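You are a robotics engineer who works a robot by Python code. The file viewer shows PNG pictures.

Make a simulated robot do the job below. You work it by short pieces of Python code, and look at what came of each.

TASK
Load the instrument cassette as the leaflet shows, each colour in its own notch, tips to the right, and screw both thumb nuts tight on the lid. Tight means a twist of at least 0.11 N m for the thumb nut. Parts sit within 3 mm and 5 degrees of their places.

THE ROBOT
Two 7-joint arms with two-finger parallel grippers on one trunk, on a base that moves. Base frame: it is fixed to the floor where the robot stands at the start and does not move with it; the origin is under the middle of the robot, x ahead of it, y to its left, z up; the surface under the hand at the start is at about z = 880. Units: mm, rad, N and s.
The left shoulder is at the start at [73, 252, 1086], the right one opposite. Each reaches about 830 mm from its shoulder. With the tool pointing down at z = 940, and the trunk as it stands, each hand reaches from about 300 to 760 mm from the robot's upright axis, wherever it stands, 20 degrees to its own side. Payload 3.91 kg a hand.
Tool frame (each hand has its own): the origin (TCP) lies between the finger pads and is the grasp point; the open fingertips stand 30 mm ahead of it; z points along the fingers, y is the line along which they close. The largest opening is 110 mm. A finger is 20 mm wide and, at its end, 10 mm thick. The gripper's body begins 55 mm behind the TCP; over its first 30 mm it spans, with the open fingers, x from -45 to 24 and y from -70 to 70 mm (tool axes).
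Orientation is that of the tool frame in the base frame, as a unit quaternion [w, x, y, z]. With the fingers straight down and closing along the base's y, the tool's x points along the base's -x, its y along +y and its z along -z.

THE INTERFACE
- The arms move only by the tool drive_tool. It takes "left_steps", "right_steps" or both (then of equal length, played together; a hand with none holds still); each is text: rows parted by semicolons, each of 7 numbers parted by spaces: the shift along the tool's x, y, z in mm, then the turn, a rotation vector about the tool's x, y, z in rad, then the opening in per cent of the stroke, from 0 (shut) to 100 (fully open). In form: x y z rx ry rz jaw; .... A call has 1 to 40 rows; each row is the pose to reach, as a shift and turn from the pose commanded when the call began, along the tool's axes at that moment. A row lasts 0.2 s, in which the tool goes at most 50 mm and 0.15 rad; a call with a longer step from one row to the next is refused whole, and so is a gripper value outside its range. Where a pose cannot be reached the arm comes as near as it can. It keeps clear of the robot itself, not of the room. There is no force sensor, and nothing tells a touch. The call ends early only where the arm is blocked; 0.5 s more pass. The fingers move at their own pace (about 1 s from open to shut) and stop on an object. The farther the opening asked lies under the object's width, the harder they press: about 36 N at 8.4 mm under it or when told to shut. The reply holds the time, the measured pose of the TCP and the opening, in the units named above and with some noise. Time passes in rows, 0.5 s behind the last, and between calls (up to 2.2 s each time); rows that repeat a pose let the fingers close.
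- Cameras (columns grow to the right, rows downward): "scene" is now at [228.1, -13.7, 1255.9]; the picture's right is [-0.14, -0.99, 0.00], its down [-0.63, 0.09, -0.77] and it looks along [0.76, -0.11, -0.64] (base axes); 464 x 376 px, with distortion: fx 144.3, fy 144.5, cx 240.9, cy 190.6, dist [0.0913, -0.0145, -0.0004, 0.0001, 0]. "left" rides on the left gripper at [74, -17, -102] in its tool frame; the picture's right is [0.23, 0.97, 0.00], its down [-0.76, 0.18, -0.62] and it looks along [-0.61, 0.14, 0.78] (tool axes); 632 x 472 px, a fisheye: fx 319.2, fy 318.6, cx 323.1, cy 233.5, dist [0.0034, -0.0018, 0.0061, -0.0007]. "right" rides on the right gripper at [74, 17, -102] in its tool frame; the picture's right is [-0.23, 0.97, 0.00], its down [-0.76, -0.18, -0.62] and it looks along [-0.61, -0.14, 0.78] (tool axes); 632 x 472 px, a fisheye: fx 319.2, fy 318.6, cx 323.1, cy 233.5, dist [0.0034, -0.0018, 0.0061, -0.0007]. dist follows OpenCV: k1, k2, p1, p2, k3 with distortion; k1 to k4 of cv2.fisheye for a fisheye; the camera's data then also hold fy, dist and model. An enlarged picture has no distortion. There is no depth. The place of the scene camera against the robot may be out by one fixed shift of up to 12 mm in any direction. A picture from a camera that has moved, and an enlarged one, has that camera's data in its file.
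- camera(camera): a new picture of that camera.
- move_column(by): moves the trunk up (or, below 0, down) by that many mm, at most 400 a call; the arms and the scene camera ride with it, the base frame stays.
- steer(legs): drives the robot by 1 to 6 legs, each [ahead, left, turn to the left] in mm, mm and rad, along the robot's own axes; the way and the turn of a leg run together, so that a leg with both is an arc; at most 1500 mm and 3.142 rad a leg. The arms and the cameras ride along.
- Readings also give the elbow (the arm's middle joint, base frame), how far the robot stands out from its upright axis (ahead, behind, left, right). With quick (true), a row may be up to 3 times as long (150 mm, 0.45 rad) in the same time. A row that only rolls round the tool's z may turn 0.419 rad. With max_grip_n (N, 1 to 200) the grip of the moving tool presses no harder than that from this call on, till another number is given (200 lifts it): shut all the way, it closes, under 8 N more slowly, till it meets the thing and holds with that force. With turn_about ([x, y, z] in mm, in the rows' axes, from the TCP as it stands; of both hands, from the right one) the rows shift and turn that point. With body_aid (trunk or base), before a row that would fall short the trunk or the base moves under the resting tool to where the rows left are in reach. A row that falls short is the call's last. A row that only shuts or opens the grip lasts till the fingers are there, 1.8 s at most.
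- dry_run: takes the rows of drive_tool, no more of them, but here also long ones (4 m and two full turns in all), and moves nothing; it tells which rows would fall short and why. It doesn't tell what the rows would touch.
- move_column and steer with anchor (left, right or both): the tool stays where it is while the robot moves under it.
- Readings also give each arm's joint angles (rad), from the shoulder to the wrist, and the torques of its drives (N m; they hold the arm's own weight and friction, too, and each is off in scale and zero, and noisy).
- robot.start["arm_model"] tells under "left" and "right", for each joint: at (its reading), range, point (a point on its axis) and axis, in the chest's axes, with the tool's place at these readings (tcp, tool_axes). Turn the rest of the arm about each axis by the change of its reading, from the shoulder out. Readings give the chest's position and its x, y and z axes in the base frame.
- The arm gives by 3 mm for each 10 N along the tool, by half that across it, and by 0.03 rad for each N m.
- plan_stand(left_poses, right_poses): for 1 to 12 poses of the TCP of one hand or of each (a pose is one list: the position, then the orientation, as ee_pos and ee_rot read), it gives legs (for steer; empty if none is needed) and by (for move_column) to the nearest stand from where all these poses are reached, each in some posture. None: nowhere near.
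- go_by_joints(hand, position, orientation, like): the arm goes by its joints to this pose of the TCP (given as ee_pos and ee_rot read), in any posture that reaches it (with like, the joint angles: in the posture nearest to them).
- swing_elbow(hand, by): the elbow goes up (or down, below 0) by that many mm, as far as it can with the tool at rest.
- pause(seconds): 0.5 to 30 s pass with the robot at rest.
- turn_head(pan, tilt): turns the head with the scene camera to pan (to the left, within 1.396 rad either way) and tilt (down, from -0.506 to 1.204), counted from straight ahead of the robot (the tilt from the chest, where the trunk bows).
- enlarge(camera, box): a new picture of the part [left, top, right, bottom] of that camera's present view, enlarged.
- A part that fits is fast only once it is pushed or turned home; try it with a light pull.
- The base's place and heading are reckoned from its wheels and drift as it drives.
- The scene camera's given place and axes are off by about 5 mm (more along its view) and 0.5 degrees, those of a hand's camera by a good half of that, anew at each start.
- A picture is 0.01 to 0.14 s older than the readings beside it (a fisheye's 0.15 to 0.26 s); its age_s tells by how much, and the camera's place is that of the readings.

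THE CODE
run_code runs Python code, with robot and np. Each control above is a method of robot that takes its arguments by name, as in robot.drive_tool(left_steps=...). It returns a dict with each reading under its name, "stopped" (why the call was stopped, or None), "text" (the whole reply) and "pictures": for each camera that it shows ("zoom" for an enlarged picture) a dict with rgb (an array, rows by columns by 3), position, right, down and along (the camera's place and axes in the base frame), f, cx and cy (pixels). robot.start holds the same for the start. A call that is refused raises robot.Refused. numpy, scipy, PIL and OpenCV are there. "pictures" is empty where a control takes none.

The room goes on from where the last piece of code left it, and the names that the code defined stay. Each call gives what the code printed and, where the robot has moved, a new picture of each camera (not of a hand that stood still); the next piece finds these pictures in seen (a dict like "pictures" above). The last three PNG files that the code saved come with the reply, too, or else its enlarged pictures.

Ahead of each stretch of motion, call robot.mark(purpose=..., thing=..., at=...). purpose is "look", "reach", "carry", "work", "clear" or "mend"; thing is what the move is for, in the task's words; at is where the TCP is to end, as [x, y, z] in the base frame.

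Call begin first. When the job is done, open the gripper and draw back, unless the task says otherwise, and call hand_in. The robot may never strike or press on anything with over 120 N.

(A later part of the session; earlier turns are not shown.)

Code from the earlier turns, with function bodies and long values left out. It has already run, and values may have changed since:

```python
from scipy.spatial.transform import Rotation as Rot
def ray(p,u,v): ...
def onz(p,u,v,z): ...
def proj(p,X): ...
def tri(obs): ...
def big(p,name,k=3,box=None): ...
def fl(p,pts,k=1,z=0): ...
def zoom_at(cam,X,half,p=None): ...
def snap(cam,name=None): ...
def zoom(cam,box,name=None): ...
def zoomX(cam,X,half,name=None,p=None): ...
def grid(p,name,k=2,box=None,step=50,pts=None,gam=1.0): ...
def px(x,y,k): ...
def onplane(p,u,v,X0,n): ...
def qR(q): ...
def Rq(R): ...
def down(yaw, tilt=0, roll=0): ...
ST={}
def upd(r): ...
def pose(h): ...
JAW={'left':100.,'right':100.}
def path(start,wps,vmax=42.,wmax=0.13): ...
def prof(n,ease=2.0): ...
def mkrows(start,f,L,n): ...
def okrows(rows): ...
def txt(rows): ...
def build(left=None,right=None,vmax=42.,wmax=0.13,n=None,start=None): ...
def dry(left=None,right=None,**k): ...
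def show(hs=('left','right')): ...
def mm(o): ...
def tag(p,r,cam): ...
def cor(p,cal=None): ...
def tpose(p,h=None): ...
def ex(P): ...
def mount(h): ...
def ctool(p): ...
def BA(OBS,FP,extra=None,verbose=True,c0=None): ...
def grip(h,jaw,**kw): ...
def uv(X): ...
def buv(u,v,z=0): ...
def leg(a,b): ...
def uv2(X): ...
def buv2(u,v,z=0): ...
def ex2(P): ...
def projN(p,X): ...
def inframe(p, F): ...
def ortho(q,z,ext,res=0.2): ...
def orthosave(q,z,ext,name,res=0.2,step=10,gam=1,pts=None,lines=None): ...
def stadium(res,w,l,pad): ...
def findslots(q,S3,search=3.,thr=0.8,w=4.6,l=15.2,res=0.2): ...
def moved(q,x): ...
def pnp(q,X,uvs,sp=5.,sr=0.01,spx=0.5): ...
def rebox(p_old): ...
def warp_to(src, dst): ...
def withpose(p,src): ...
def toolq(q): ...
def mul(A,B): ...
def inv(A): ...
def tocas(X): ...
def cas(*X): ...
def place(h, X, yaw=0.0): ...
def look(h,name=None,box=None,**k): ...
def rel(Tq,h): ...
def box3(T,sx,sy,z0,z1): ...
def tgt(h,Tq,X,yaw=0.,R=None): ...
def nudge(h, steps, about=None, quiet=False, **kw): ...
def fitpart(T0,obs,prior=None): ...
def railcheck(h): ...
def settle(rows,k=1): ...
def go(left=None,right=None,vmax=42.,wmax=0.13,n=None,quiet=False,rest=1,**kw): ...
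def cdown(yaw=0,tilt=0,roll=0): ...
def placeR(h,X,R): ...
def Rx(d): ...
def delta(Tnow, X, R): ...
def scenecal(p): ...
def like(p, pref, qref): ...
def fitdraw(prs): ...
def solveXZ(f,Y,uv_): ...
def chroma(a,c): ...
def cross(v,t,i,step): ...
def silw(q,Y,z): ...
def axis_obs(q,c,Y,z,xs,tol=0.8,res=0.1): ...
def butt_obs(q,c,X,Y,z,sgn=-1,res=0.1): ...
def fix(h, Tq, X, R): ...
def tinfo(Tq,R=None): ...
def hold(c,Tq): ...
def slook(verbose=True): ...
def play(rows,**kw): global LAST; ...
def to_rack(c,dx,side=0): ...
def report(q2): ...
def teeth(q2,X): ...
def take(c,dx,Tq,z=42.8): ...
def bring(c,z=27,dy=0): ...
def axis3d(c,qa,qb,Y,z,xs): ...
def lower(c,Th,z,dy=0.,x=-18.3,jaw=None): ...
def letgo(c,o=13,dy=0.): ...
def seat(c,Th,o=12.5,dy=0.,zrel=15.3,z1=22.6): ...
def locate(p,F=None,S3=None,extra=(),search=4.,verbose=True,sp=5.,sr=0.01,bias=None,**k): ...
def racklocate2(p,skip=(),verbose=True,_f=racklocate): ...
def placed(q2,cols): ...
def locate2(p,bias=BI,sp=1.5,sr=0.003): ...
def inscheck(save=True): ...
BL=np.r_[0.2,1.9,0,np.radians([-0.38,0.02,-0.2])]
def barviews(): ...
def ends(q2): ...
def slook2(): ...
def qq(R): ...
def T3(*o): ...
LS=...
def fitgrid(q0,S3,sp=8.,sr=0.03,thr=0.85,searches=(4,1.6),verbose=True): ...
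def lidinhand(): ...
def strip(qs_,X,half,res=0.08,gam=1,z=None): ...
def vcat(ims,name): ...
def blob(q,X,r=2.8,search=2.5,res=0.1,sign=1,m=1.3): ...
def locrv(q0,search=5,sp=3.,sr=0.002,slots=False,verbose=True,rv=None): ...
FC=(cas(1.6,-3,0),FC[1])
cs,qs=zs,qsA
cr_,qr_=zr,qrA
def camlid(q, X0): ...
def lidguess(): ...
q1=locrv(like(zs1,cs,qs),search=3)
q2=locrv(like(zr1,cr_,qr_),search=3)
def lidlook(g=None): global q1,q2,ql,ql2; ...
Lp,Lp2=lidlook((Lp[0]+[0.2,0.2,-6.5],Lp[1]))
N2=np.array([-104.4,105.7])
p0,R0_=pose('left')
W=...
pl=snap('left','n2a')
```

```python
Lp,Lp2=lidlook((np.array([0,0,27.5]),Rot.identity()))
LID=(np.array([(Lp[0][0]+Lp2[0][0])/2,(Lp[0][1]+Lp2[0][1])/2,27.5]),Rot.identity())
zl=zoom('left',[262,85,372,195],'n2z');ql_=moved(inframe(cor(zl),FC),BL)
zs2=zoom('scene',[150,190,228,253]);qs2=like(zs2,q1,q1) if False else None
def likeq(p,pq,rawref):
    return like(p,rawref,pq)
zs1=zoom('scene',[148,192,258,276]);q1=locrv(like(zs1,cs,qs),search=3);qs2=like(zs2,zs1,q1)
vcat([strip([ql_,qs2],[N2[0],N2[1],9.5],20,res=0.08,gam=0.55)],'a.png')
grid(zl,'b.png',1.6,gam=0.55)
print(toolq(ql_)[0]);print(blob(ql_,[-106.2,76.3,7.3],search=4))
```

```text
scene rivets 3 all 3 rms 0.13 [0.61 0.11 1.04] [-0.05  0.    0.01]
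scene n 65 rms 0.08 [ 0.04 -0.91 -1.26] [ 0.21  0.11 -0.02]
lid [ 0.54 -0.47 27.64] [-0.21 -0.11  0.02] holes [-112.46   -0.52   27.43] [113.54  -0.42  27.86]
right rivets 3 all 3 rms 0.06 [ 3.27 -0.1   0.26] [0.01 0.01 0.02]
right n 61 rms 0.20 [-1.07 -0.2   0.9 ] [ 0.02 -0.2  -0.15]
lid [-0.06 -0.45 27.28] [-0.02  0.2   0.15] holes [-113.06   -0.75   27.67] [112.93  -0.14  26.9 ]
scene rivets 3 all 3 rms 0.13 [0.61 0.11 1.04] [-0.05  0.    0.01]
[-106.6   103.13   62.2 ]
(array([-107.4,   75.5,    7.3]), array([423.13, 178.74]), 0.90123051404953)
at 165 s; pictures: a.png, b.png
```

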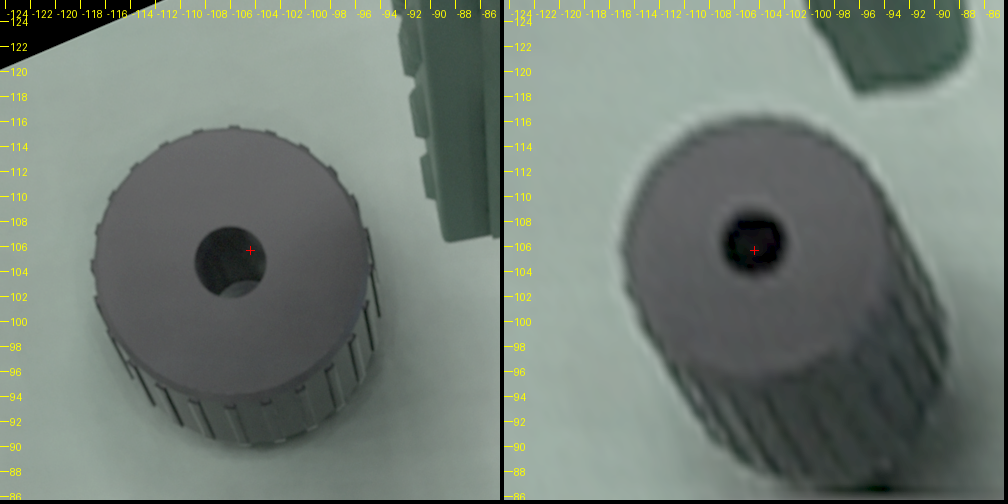

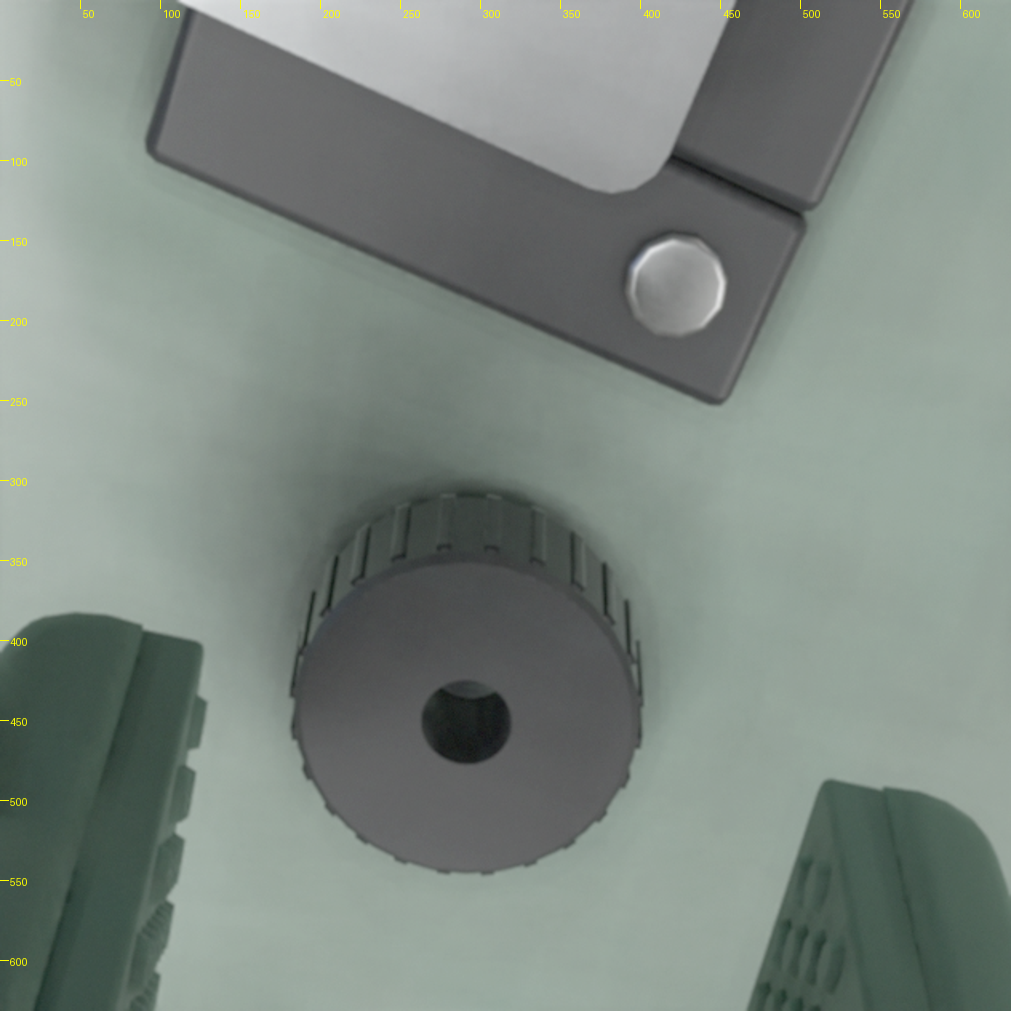

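```python
nudge('left',[(0.5,1.7,-10),(0.5,1.7,-22),(0.5,1.7,-30.3),(0.5,1.7,-30.3),(0.5,1.7,-30.3)])
def toolview(p):
    # the (corrected) camera expressed in a frame at the TCP with X=tool y, Y=tool x, Z=-tool z
    c=cor(p);P,R=ctool(p);return inframe(c,(P,R*Rot.from_matrix([[0,1,0],[1,0,0],[0,0,-1]])))
zl=zoom('left',[262,85,382,205],'n2b');tv=toolview(zl);print(tv['position'])
orthosave(tv,-22.3,(-25,25,-25,25),'a.png',res=0.06,step=2,gam=0.55,pts=[(0,0)])
print(blob(tv,[0,0,-22.3],r=2.85,sign=-1,search=4))
```

```text
t 166.1
left [1186.6 -358.3  911.4] yaw,tilt,roll [89.03 -0.08 -0.08] open 33.6 q [2.183, 0.634, -1.632, 1.56, -1.506, 1.555, -2.035]
[-12.64  71.32 101.5 ]
(array([  1. ,  -0.9, -22.3]), array([280.56, 553.62]), 0.9773909449577332)
at 166 s; pictures: scene, left, a.png
```

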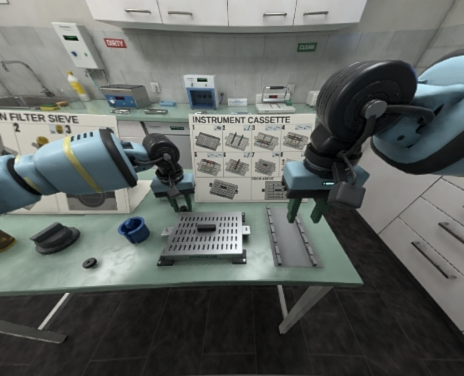

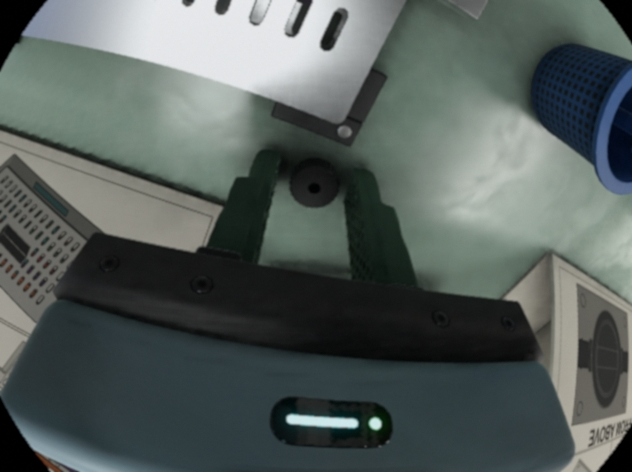

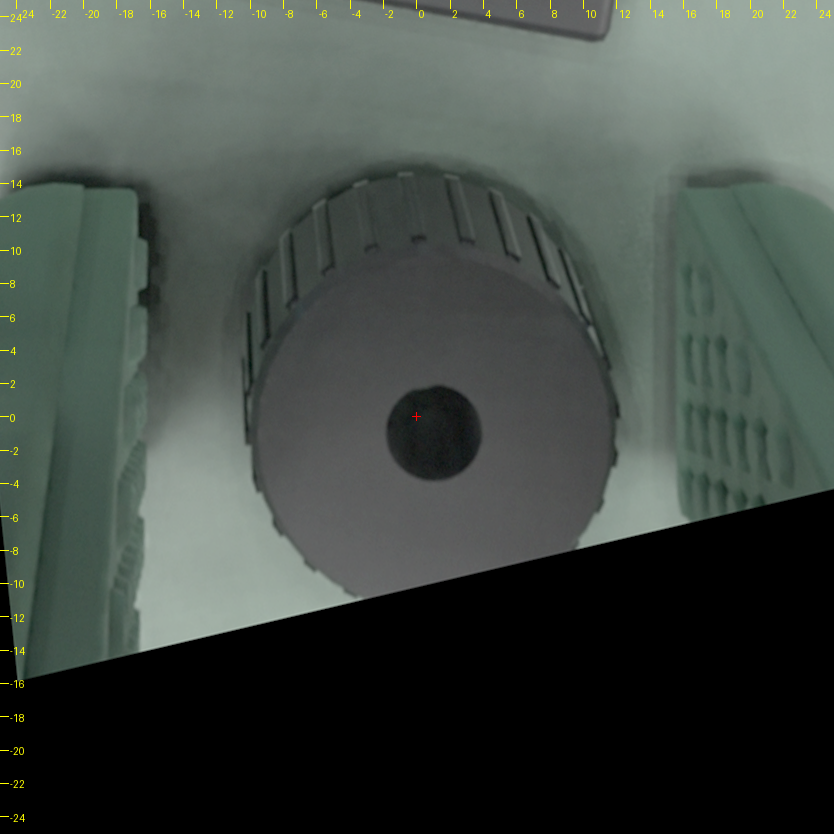

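```python
r=play({'left':np.array([[-0.5,0.7,0,0,0,0,0],[-0.5,0.7,0,0,0,0,0]],float)},max_grip_n=16);show(['left'])
def nutinhand(z=-22.0,name='a.png'):
    zl=zoom('left',[258,125,378,245]);tv=toolview(zl)
    orthosave(tv,z,(-25,25,-22,22),name,res=0.06,step=2,gam=0.55,pts=[(0,0)])
    b=blob(tv,[0,0,z],r=2.85,sign=-1,search=4);print('nut in hand (y,x)',b[0],b[2]);return tv,b[0]
tv,nb=nutinhand()
zs2=zoom('scene',[150,190,228,253]);grid(zs2,'b.png',2.2,gam=0.7)
```

```text
left [1184.3 -357.7  913.3] yaw,tilt,roll [89.03 -0.08 -0.08] open 20.6 q [2.183, 0.635, -1.63, 1.555, -1.506, 1.557, -2.042]
nut in hand (y,x) [  0.3   1.  -22. ] 0.9268472790718079
at 168 s; pictures: scene, left, a.png, b.png
```

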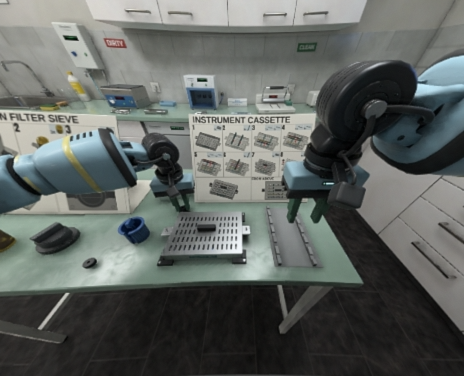

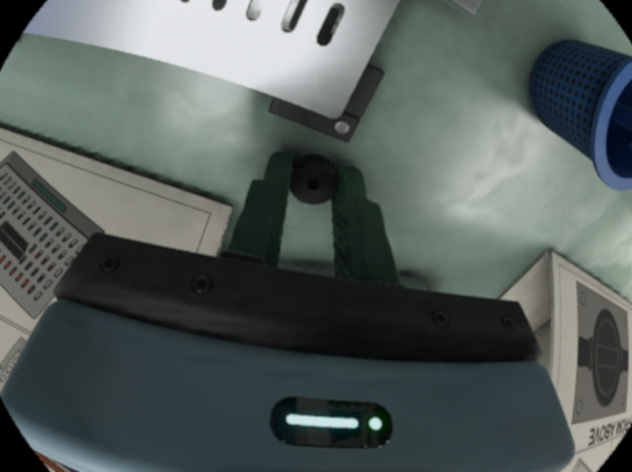

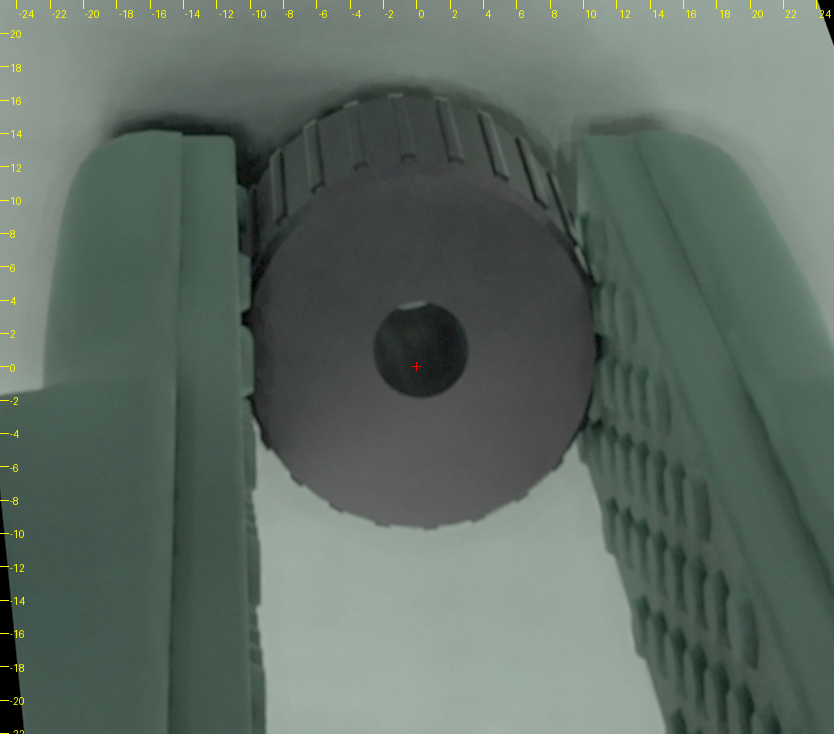

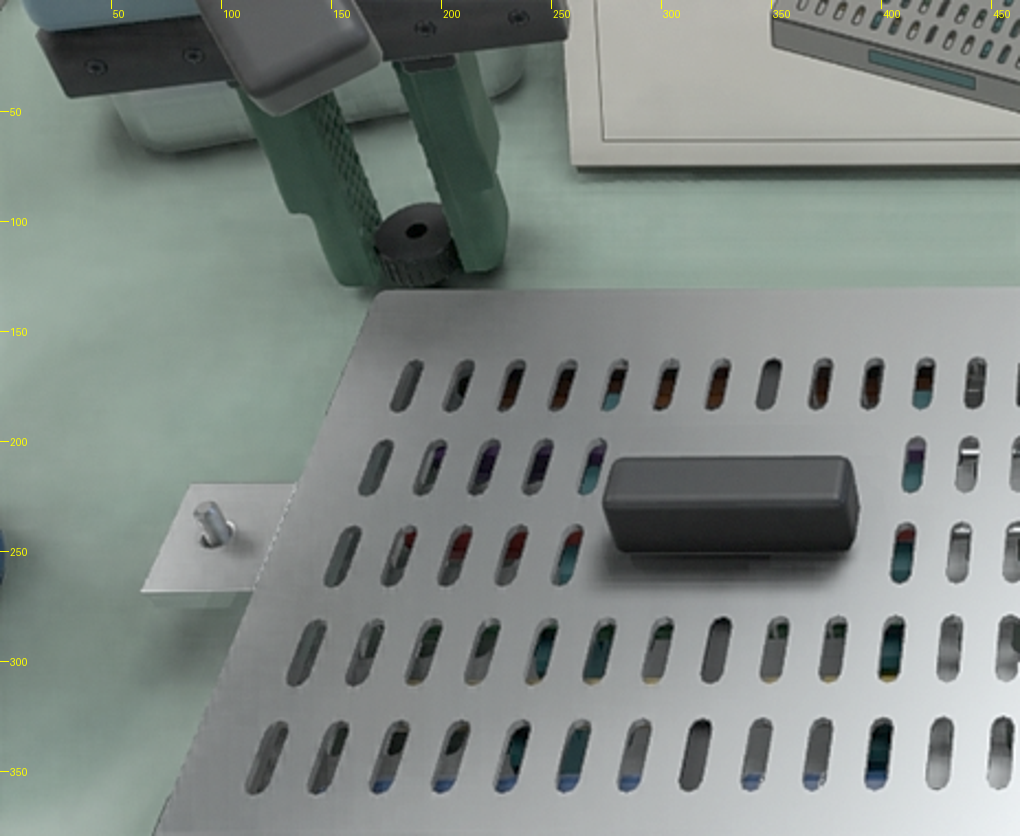

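```python
zs1=zoom('scene',[148,192,258,276]);q1=locrv(like(zs1,cs,qs),search=3);Lp,qlS=camlid(q1,LID)
zz=zoom('scene',[152,212,192,245]);qzL=like(zz,zs1,q1);zz=zoom('scene',[225,212,265,245]);qzR=like(zz,zs1,q1)
qzL=inframe(qzL,Lp);qzR=inframe(qzR,Lp)
zr1=zoom('right',[425,25,632,235]);q2=locrv(like(zr1,cr_,qr_),search=3);Lp2,qlR=camlid(q2,LID)
zz=zoom('right',[440,115,500,175]);qzR2=inframe(like(zz,zr1,q2),Lp2)
vcat([strip([qzL,qlR],[-113,0,9.5],10,res=0.06),strip([qzR,qzR2],[113,0,9.5],10,res=0.06)],'a.png')
vcat([strip([qzL,qlR],[-113,0,0],10,res=0.06),strip([qzR,qzR2],[113,0,0],10,res=0.06)],'b.png')
Y0=255
p0,R0_=pose('left')
def nutpose(X,Y,z,yaw):
    R=cdown(np.radians(yaw));return cas(X,Y,z)-R.apply([1.0,0.3,0]),R
W=[(p0+[0,0,25],R0_,0,18),(cas(-108,80,92),cdown(np.radians(35)),0),(cas(-112,35,100),cdown(np.radians(110)),0),(cas(-114,5,95),cdown(np.radians(190)),0),(*nutpose(-114,-1.5,78,Y0),0)]
r=dry(W,None,wmax=0.145)
```

```text
scene rivets 3 all 3 rms 0.10 [0.72 0.13 0.86] [-0.05  0.01  0.01]
scene n 65 rms 0.08 [ 0.33 -1.48 -1.19] [ 0.22  0.12 -0.03]
lid [ 0.52 -0.42 27.52] [-0.22 -0.12  0.03] holes [-112.48   -0.47   27.3 ] [113.52  -0.37  27.75]
right rivets 3 all 3 rms 0.08 [ 3.39 -0.23  0.39] [0.02 0.   0.03]
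right n 60 rms 0.24 [-0.75 -0.46  0.58] [-0.   -0.15 -0.11]
lid [ 0.12 -0.4  27.49] [0.   0.15 0.11] holes [-112.88   -0.62   27.79] [113.12  -0.18  27.19]
40 rows: every row is in reach
at 168 s; pictures: scene, a.png, b.png
```

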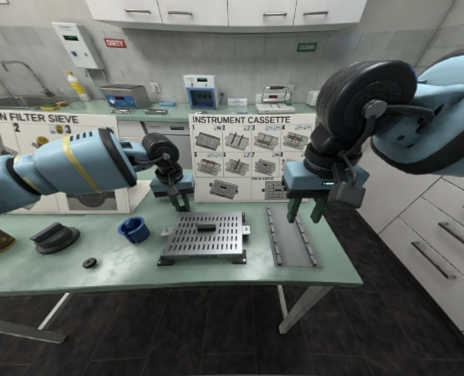

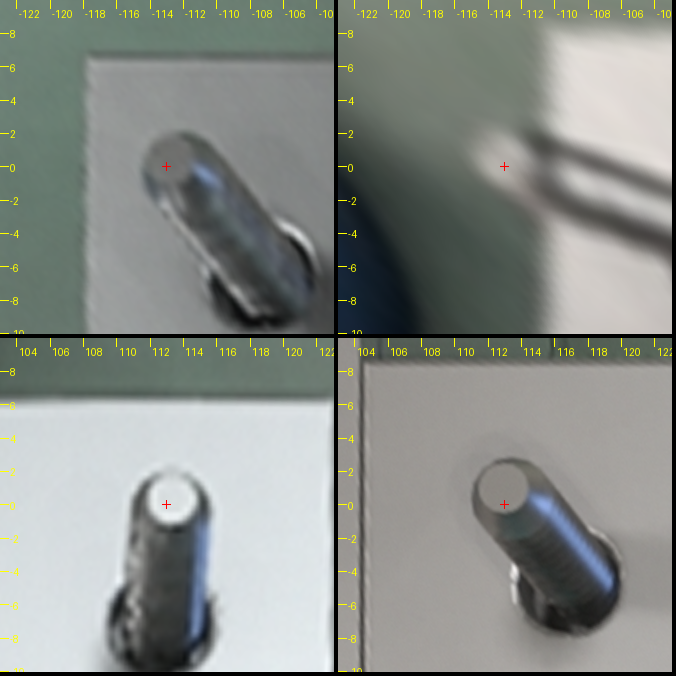

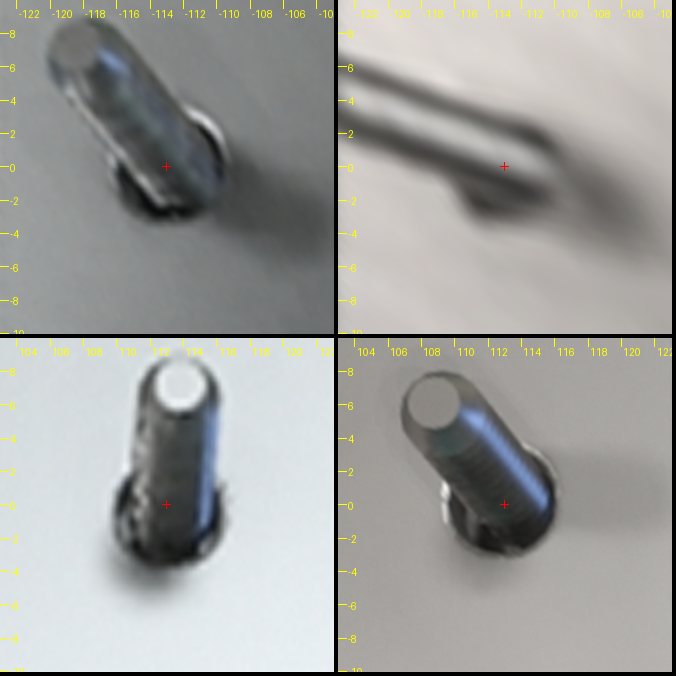

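```python
LIM=[0.147]
def okrows(rows):
    r=np.vstack([np.zeros(7),rows])
    d=np.linalg.norm(np.diff(r[:,:3],axis=0),axis=1).max()
    Rr=Rot.from_rotvec(r[:,3:6]);a=(Rr[:-1].inv()*Rr[1:]).magnitude().max()
    return d<49 and a<LIM[0]
robot.mark(purpose='carry',thing='thumb nut',at=[float(v) for v in cas(-113,0,68)])
LIM[0]=0.24
r=go(left=W,rest=2,wmax=0.21,quick=True)
LIM[0]=0.147
print(tocas(pose('left')[0]),{k:r[k] for k in r if 'allow' in k})
tv,nb=nutinhand()
zz=zoom('scene',[145,200,200,245]);grid(zz,'b.png',2.2,gam=0.7)
```

```text
t 173.2 rows 28
left [1155.8 -460.2  957.5] yaw,tilt,roll [-26.49   0.25  -0.06] open 20.6 q [2.519, 0.808, -1.868, 2.002, -1.314, 1.457, 2.449]
[-115.22   -1.51   78.3 ] {"left joints allow a turn about the tool's z of": [5.411, -0.524]}
nut in hand (y,x) [  0.3   1.1 -22. ] 0.9058812856674194
at 173 s; pictures: scene, left, a.png, b.png
```

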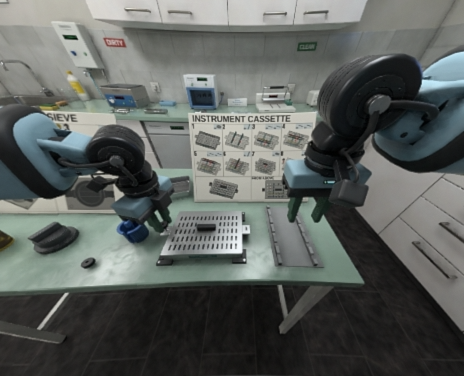

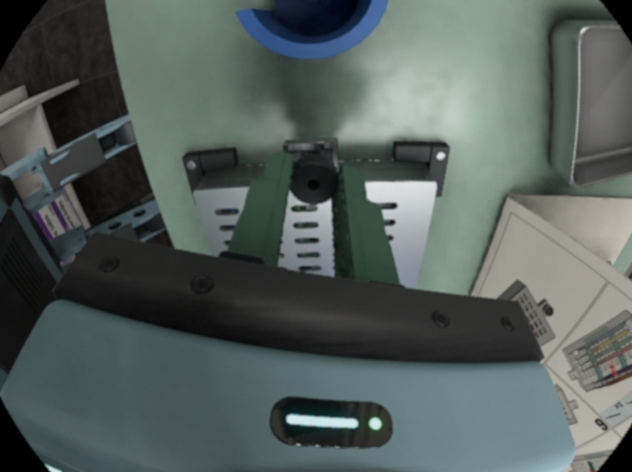

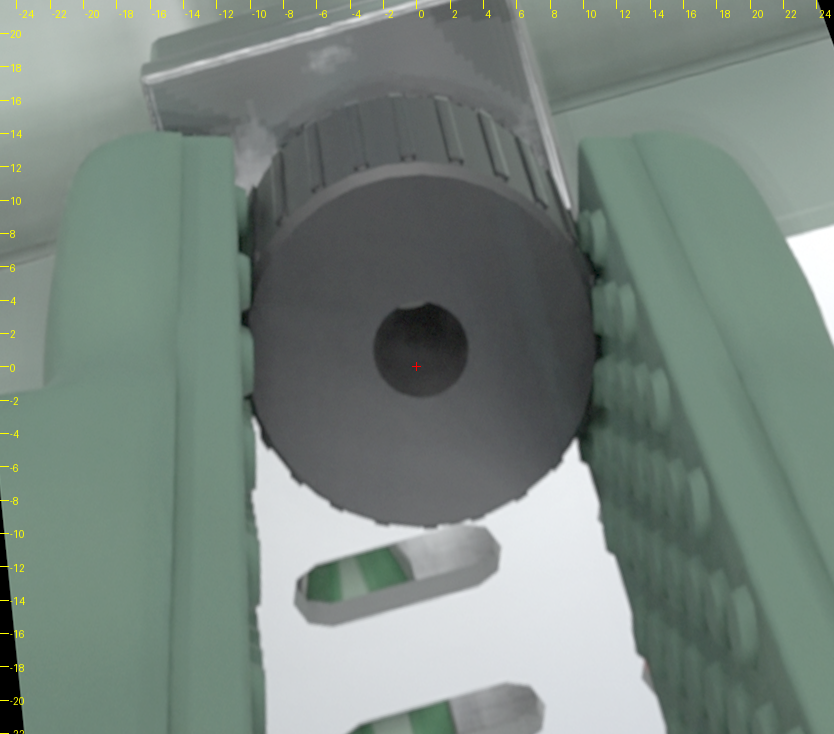

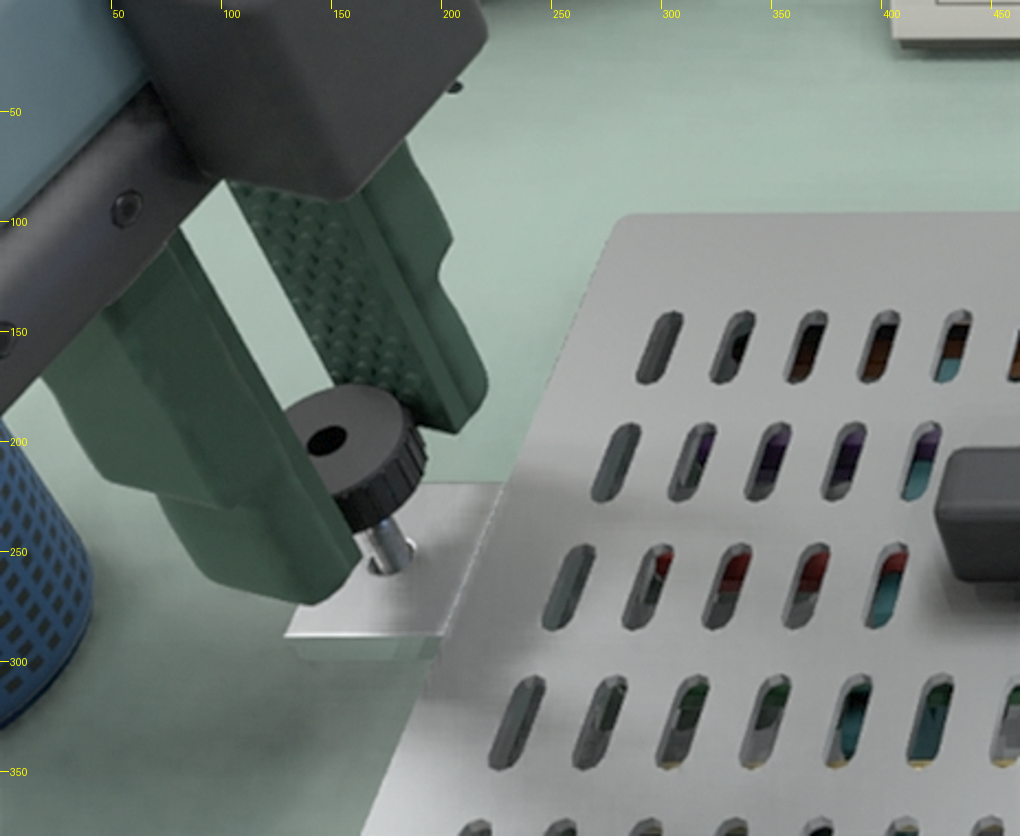

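```python
LIDF=(np.array([0.3,-0.42,27.5]),Rot.from_euler('z',0.05,degrees=True))
RVL=np.array([LIDF[1].inv().apply(P-LIDF[0]) for P in [[-106.1,-76.8,7.3],[106.1,-76.8,7.3],[106.2,76.3,7.3],[-106.2,76.3,7.3]]])
STUD={'L':np.array([-112.7,0.3]),'R':np.array([113.2,0.5])}
def loclid(q0,search=4,sp=4.,sr=0.01,verbose=True):
    q=q0
    for s_ in(search,1.5):
        X=[];U=[]
        for P in RVL:
            u,v=projN(q,P)[0];H,W_=q['rgb'].shape[:2]
            if not(8<u<W_-8 and 8<v<H-8):continue
            Y,uv_,sc=blob(q,P,search=s_)
            if sc>0.75:X.append(P);U.append(uv_)
        nr=len(X)
        for a in findslots(q,LS,s_,thr=0.8):X.append(a[0]);U.append(a[1])
        q,x,rms=pnp(q0,np.array(X),np.array(U),sp,sr,0.3)
    if verbose:print(q0['cam'],'rivets',nr,'all',len(X),'rms %.2f'%rms,x[:3],np.degrees(x[3:]))
    return q
def samecorr(p,rawref,qref):
    # p from the same camera at rest: carry over qref's pose
    Ma=np.c_[rawref['right'],rawref['down'],rawref['along']];Mp=np.c_[p['right'],p['down'],p['along']]
    a=inframe(cor(rawref),FC);b=inframe(cor(p),FC)
    Ma=np.c_[a['right'],a['down'],a['along']];Mq=np.c_[qref['right'],qref['down'],qref['along']];D=Mq@Ma.T
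    q=dict(b);q['position']=qref['position']+D@(b['position']-a['position'])
    for k in('right','down','along'):q[k]=D@b[k]
    return q
def nutlook(side,zguess,lbox=[170,110,470,300],show_=True):
    zs1=zoom('scene',[148,192,258,276]);qS=loclid(inframe(like(zs1,cs,qs),LIDF))
    zl1=zoom('left',lbox);qL=loclid(inframe(cor(zl1),FC) and inframe(inframe(cor(zl1),FC),LIDF))
    X0=np.r_[STUD[side],zguess]
    bl=blob(qL,X0,r=2.85,sign=-1,search=5);bs=blob(qS,X0,r=2.85,sign=-1,search=5)
    P,res=tri([(qL,*bl[1]),(qS,*bs[1])]);T=toolq(qL)
    print('nut top',P,res,'scores %.2f %.2f'%(bl[2],bs[2]),'off',P[:2]-STUD[side]);print('tool',T[0],'z axis',np.degrees(T[1].apply([0,0,1])[:2]),'nut in tool',T[1].inv().apply(P-T[0]))
    if show_:vcat([strip([qL,qS],P,25,res=0.09,gam=0.6)],'a.png')
    return P,T,qL,qS
P,T,qL,qS=nutlook('L',26.5)
```

```text
scene rivets 3 all 66 rms 0.10 [ 0.94 -1.07 -0.02] [0.13 0.08 0.02]
left rivets 2 all 7 rms 0.49 [ 1.41  5.39 -3.66] [-0.94  0.09 -0.77]
nut top [-114.83    2.65   26.05] [0.4 0.4] scores 0.92 0.90 off [-2.13  2.35]
tool [-113.23    2.77   47.66] z axis [ 0.21 -0.95] nut in tool [ 1.68 -0.23 21.6 ]
at 173 s; pictures: a.png
```

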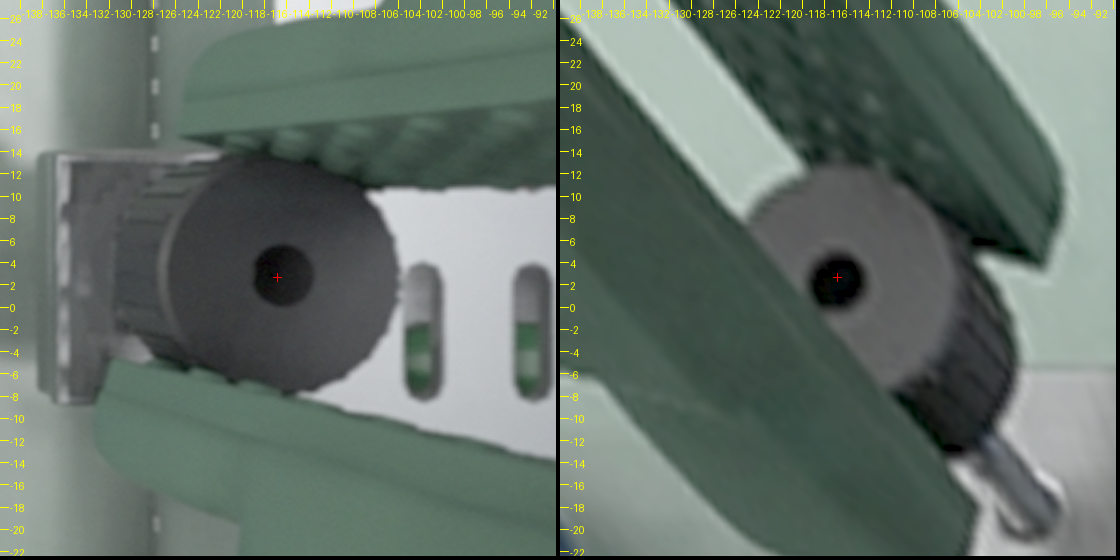

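```python
zl1=zoom('left',[170,110,470,300]);q0=moved(inframe(inframe(cor(zl1),FC),LIDF),np.array([1,3.5,-2.5,0,0,0]))
qL=loclid(q0,search=3);print(toolq(qL)[0],np.degrees(toolq(qL)[1].apply([0,0,1])[:2]))
orthosave(qL,0,(-135,20,-90,90),'a.png',res=0.2,pts=LS)
o=findslots(qL,LS,2,thr=0.5);print([(a[0][:2],round(float(a[2]),2)) for a in o])
```

```text
left rivets 2 all 7 rms 0.45 [ 0.4   1.91 -0.98] [-0.95  0.12 -0.76]
[-113.3     2.79   47.81] [ 0.18 -0.96]
[(array([-84.  , -51.35]), 0.9), (array([-84.  ,  -5.35]), 0.77), (array([-84.  ,  40.65]), 0.65), (array([-72.  , -51.35]), 0.67), (array([-72.  ,  -5.35]), 0.95), (array([-72.  ,  40.65]), 0.54), (array([-60.  ,  -5.35]), 0.88), (array([-48.  ,  -5.35]), 0.97), (array([-36.  ,  -5.35]), 0.85), (array([60.  , -5.35]), 0.52), (array([84.  , 17.65]), 0.56)]
at 173 s; pictures: a.png
```

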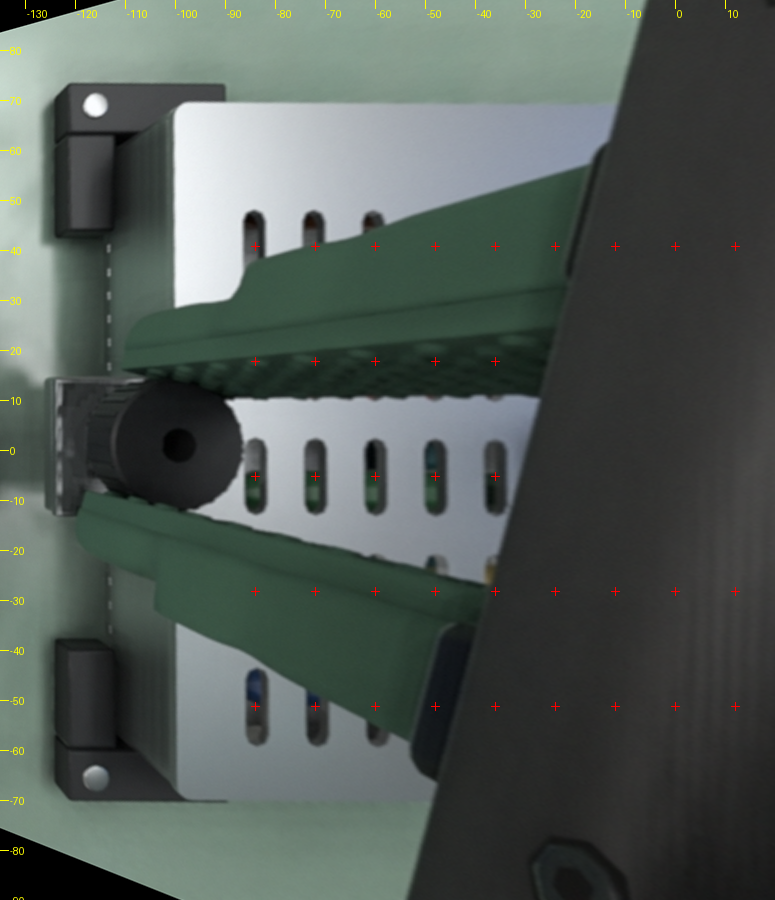

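```python
AB=np.array([1.3,0.1,27.])
nudge('left',[(2.1,-2.25,-2,0.6,0,0),(2.1,-2.25,-3.8,0.6,0,0),(2.1,-2.25,-3.8,0.6,0,0),(2.1,-2.25,-3.8,0.6,0,0)],about=AB)
BLs=np.array([1,3.5,-2.5,0,0,0])
def nutlook(side,zguess,lbox=[170,110,470,300],show_=True,bias=None,search=4):
    zs1=zoom('scene',[148,192,258,276]);qS=loclid(inframe(like(zs1,cs,qs),LIDF))
    zl1=zoom('left',lbox);qL=loclid(moved(inframe(inframe(cor(zl1),FC),LIDF),BLs if bias is None else bias),search=search)
    X0=np.r_[STUD[side],zguess]
    bl=blob(qL,X0,r=2.85,sign=-1,search=5);bs=blob(qS,X0,r=2.85,sign=-1,search=5)
    P,res=tri([(qL,*bl[1]),(qS,*bs[1])]);T=toolq(qL)
    print('nut top',P,res,'scores %.2f %.2f'%(bl[2],bs[2]),'off',P[:2]-STUD[side]);print('tool',T[0],'z axis',np.degrees(T[1].apply([0,0,1])[:2]),'nut in tool',T[1].inv().apply(P-T[0]))
    if show_:vcat([strip([qL,qS],P,25,res=0.09,gam=0.6)],'a.png')
    return P,T,qL,qS
P,T,qL,qS=nutlook('L',22.3)
```

```text
t 174.1
left [1158.9 -463.3  953.3] yaw,tilt,roll [-26.35   0.12   0.5 ] open 20.6 q [2.515, 0.808, -1.869, 2.021, -1.328, 1.445, 2.468]
scene rivets 3 all 66 rms 0.10 [ 1.02 -0.91  0.02] [0.12 0.08 0.02]
left rivets 2 all 6 rms 0.44 [-0.01  2.58  0.15] [-0.94  0.19 -0.42]
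nut top [-111.75   -0.07   22.32] [0.3 0.3] scores 0.92 0.90 off [ 0.95 -0.37]
tool [-110.18   -0.12   43.94] z axis [ 0.06 -0.49] nut in tool [ 1.6  -0.2  21.61]
at 174 s; pictures: scene, left, a.png
```

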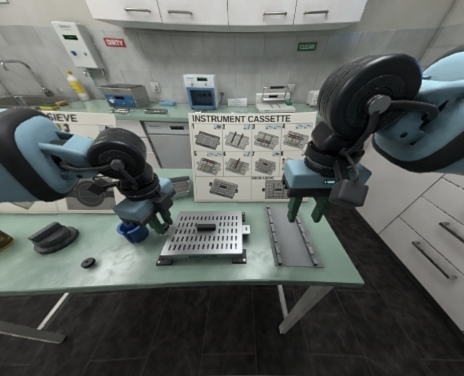

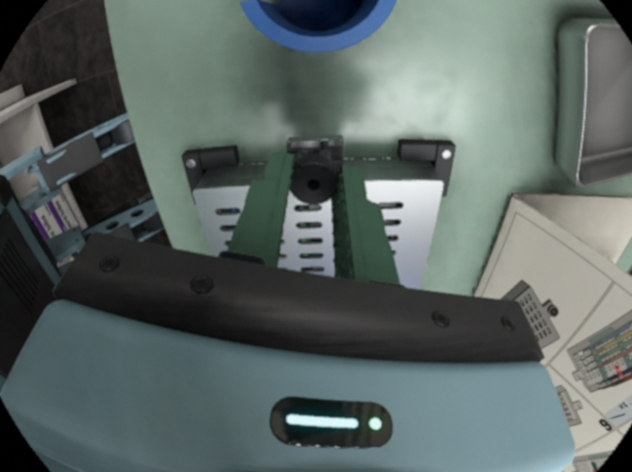

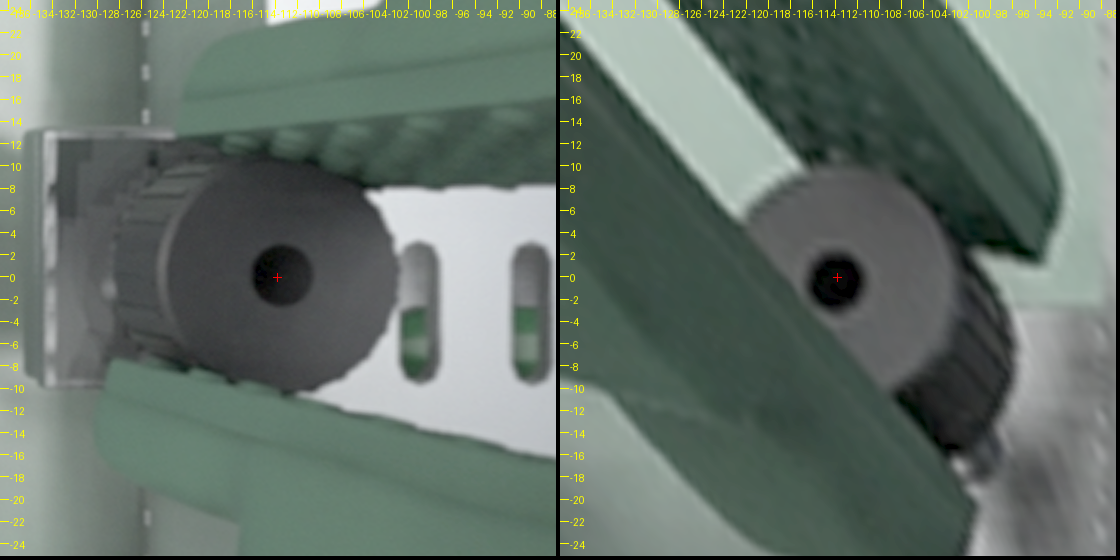

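```python
nudge('left',[(-0.8,0.4,-1),(-0.8,0.4,-3),(-0.8,0.4,-5),(-0.8,0.4,-5),(-0.8,0.4,-5)])
P,T,qL,qS=nutlook('L',17.5,bias=np.array([1,5.5,-2.5,-0.012,0,-0.007]))
def torq(n=12,h='left'):
    A=np.array([robot.camera(camera=h)[h+'_joint torques'] for i in range(n)]);return A.mean(0),A.std(0)
print(torq())
```

```text
t 175.2
left [1157.7 -463.   948.8] yaw,tilt,roll [-26.35  -0.02   0.58] open 20.7 q [2.506, 0.81, -1.874, 2.025, -1.34, 1.438, 2.47]
scene rivets 3 all 66 rms 0.11 [ 0.58 -0.97  0.03] [ 0.13  0.08 -0.07]
left rivets 2 all 7 rms 0.69 [ 0.68  1.89 -0.43] [-0.3   0.08 -0.09]
nut top [-113.04    0.5    17.6 ] [0.3 0.3] scores 0.92 0.90 off [-0.34  0.2 ]
tool [-111.25    0.2    39.06] z axis [ 0.22 -0.43] nut in tool [ 1.92 -0.07 21.46]
Traceback (most recent call last):
  File "code132", line 5, in <module>
    print(torq())
          ~~~~^^
  File "code132", line 4, in torq
    A=np.array([robot.camera(camera=h)[h+'_joint torques'] for i in range(n)]);return A.mean(0),A.std(0)
                ~~~~~~~~~~~~~~~~~~~~~~^^^^^^^^^^^^^^^^^^^^
KeyError: 'left_joint torques'
at 175 s; pictures: scene, left, a.png
```

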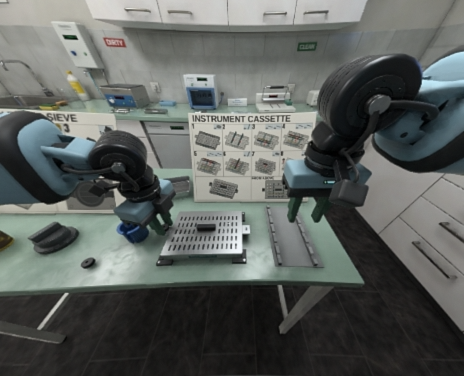

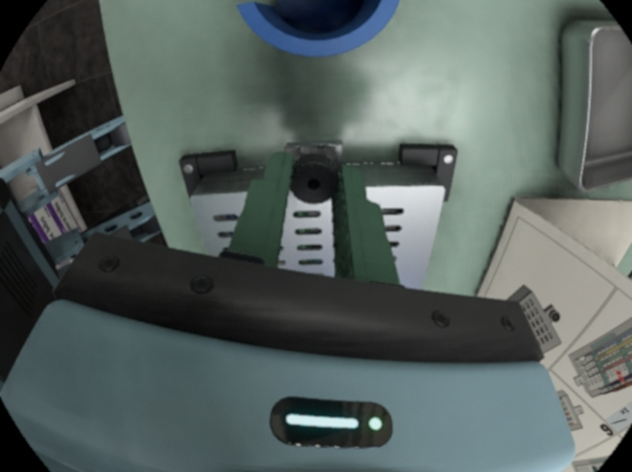

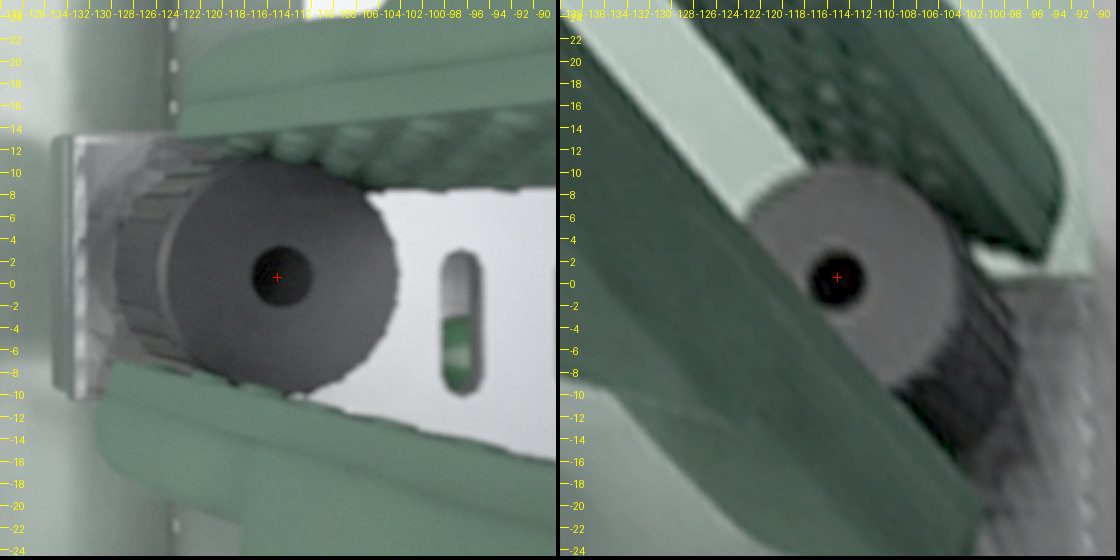

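```python
print(ST['left_joint torques'])
nudge('left',[(0.1,0,-1.5),(0.1,0,-3),(0.1,0,-3),(0.1,0,-3)])
print(ST['left_joint torques'])
BLs=np.array([1.3,6.5,-2.7,-0.015,0,-0.008])
P,T,qL,qS=nutlook('L',15.5)
tv,nb=nutinhand(name='b.png')
```

```text
[11.15, -1.9, 5.96, -1.82, 0.47, 0.12, -0.02]
t 176.1
left [1157.5 -463.8  946.5] yaw,tilt,roll [-26.35  -0.16   0.67] open 20.6 q [2.503, 0.808, -1.874, 2.026, -1.347, 1.438, 2.475]
[10.11, -2.92, 5.21, -0.73, 0.73, -0.55, -0.03]
scene rivets 3 all 67 rms 0.12 [ 0.61 -1.03  0.09] [ 0.12  0.08 -0.08]
left rivets 2 all 7 rms 0.61 [-0.58  0.72 -0.2 ] [-0.32  0.02 -0.08]
nut top [-112.99    1.01   15.85] [0.3 0.3] scores 0.92 0.90 off [-0.29  0.71]
tool [-111.2     0.74   37.46] z axis [ 0.03 -0.55] nut in tool [ 1.86 -0.03 21.61]
nut in hand (y,x) [  0.3   1.5 -22. ] 0.9044400453567505
at 176 s; pictures: scene, a.png, b.png
```

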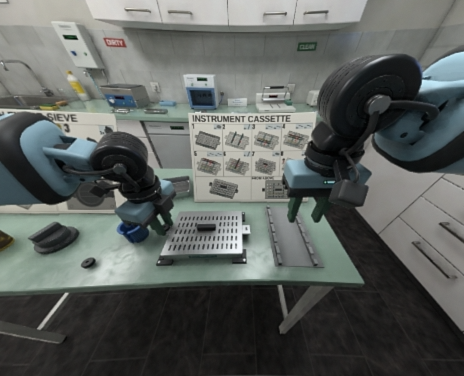

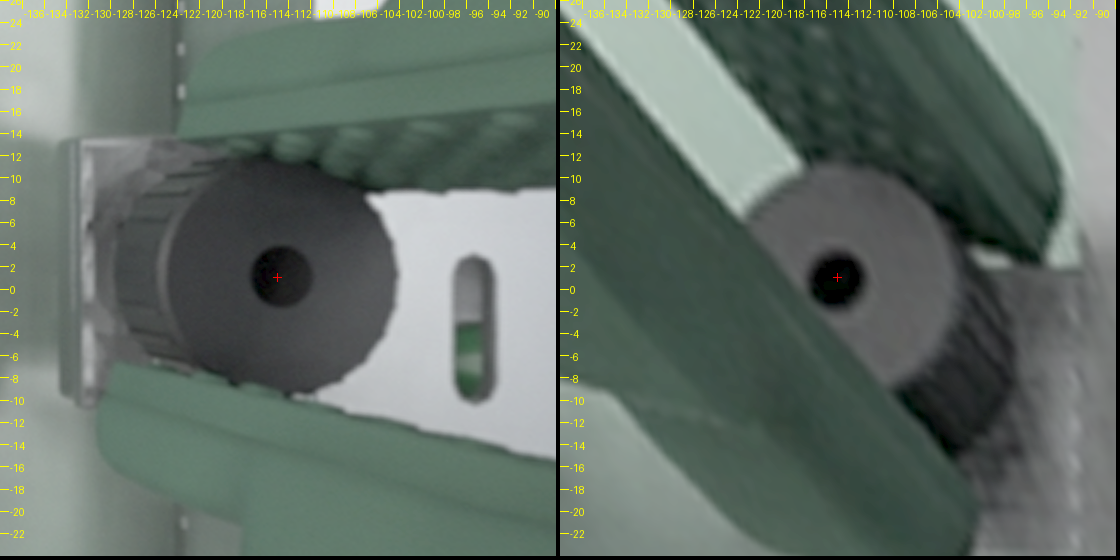

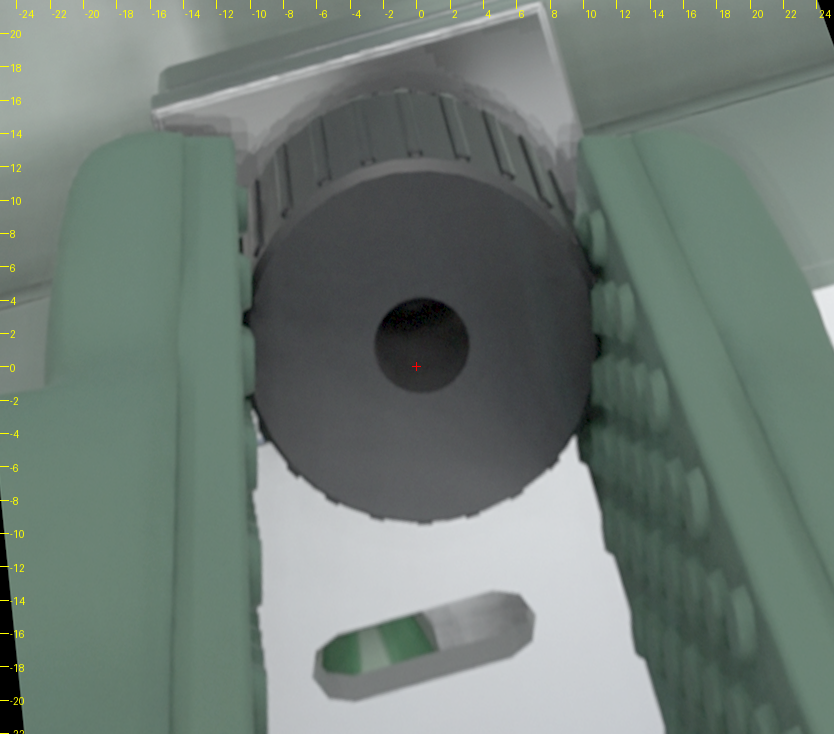

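```python
robot.mark(purpose='work',thing='thumb nut',at=[float(v) for v in cas(-113,0,62)])
def screw(ang,dz,about,step=0.25,h='left',rest=2,**kw):
    n=int(np.ceil(abs(ang)/step))+1
    s=prof(n)
    while np.diff(np.r_[0,s]).max()*abs(ang)>step*1.02:n+=1;s=prof(n)
    rows=np.array([[0,0,dz*t,0,0,ang*t,JAW[h]] for t in list(s)+[1]*rest])
    r=play({h:rows},turn_about=[float(v) for v in about],quick=step>0.147,**kw);print('t',ST['time'],'rows',len(rows));show([h]);print(ST[h+'_joint torques'],{k:r[k] for k in r if 'allow' in k});return r
r=screw(2.2,0.8,[1.7,0.1,27])
tv,nb=nutinhand(name='b.png')
zz=zoom('scene',[145,205,195,246]);grid(zz,'c.png',2.2,gam=0.7)
```

```text
t 179.4 rows 13
left [1155.9 -461.8  946.3] yaw,tilt,roll [-152.71   -0.47   -0.48] open 20.1 q [2.377, 0.836, -1.737, 2.028, -1.405, 1.517, 0.278]
[10.09, -2.28, 5.43, -1.33, 0.24, -0.07, -0.01] {"left joints allow a turn about the tool's z of": [3.316, -2.793]}
nut in hand (y,x) [  0.2   1.  -22. ] 0.9339948892593384
at 179 s; pictures: scene, left, b.png, c.png
```

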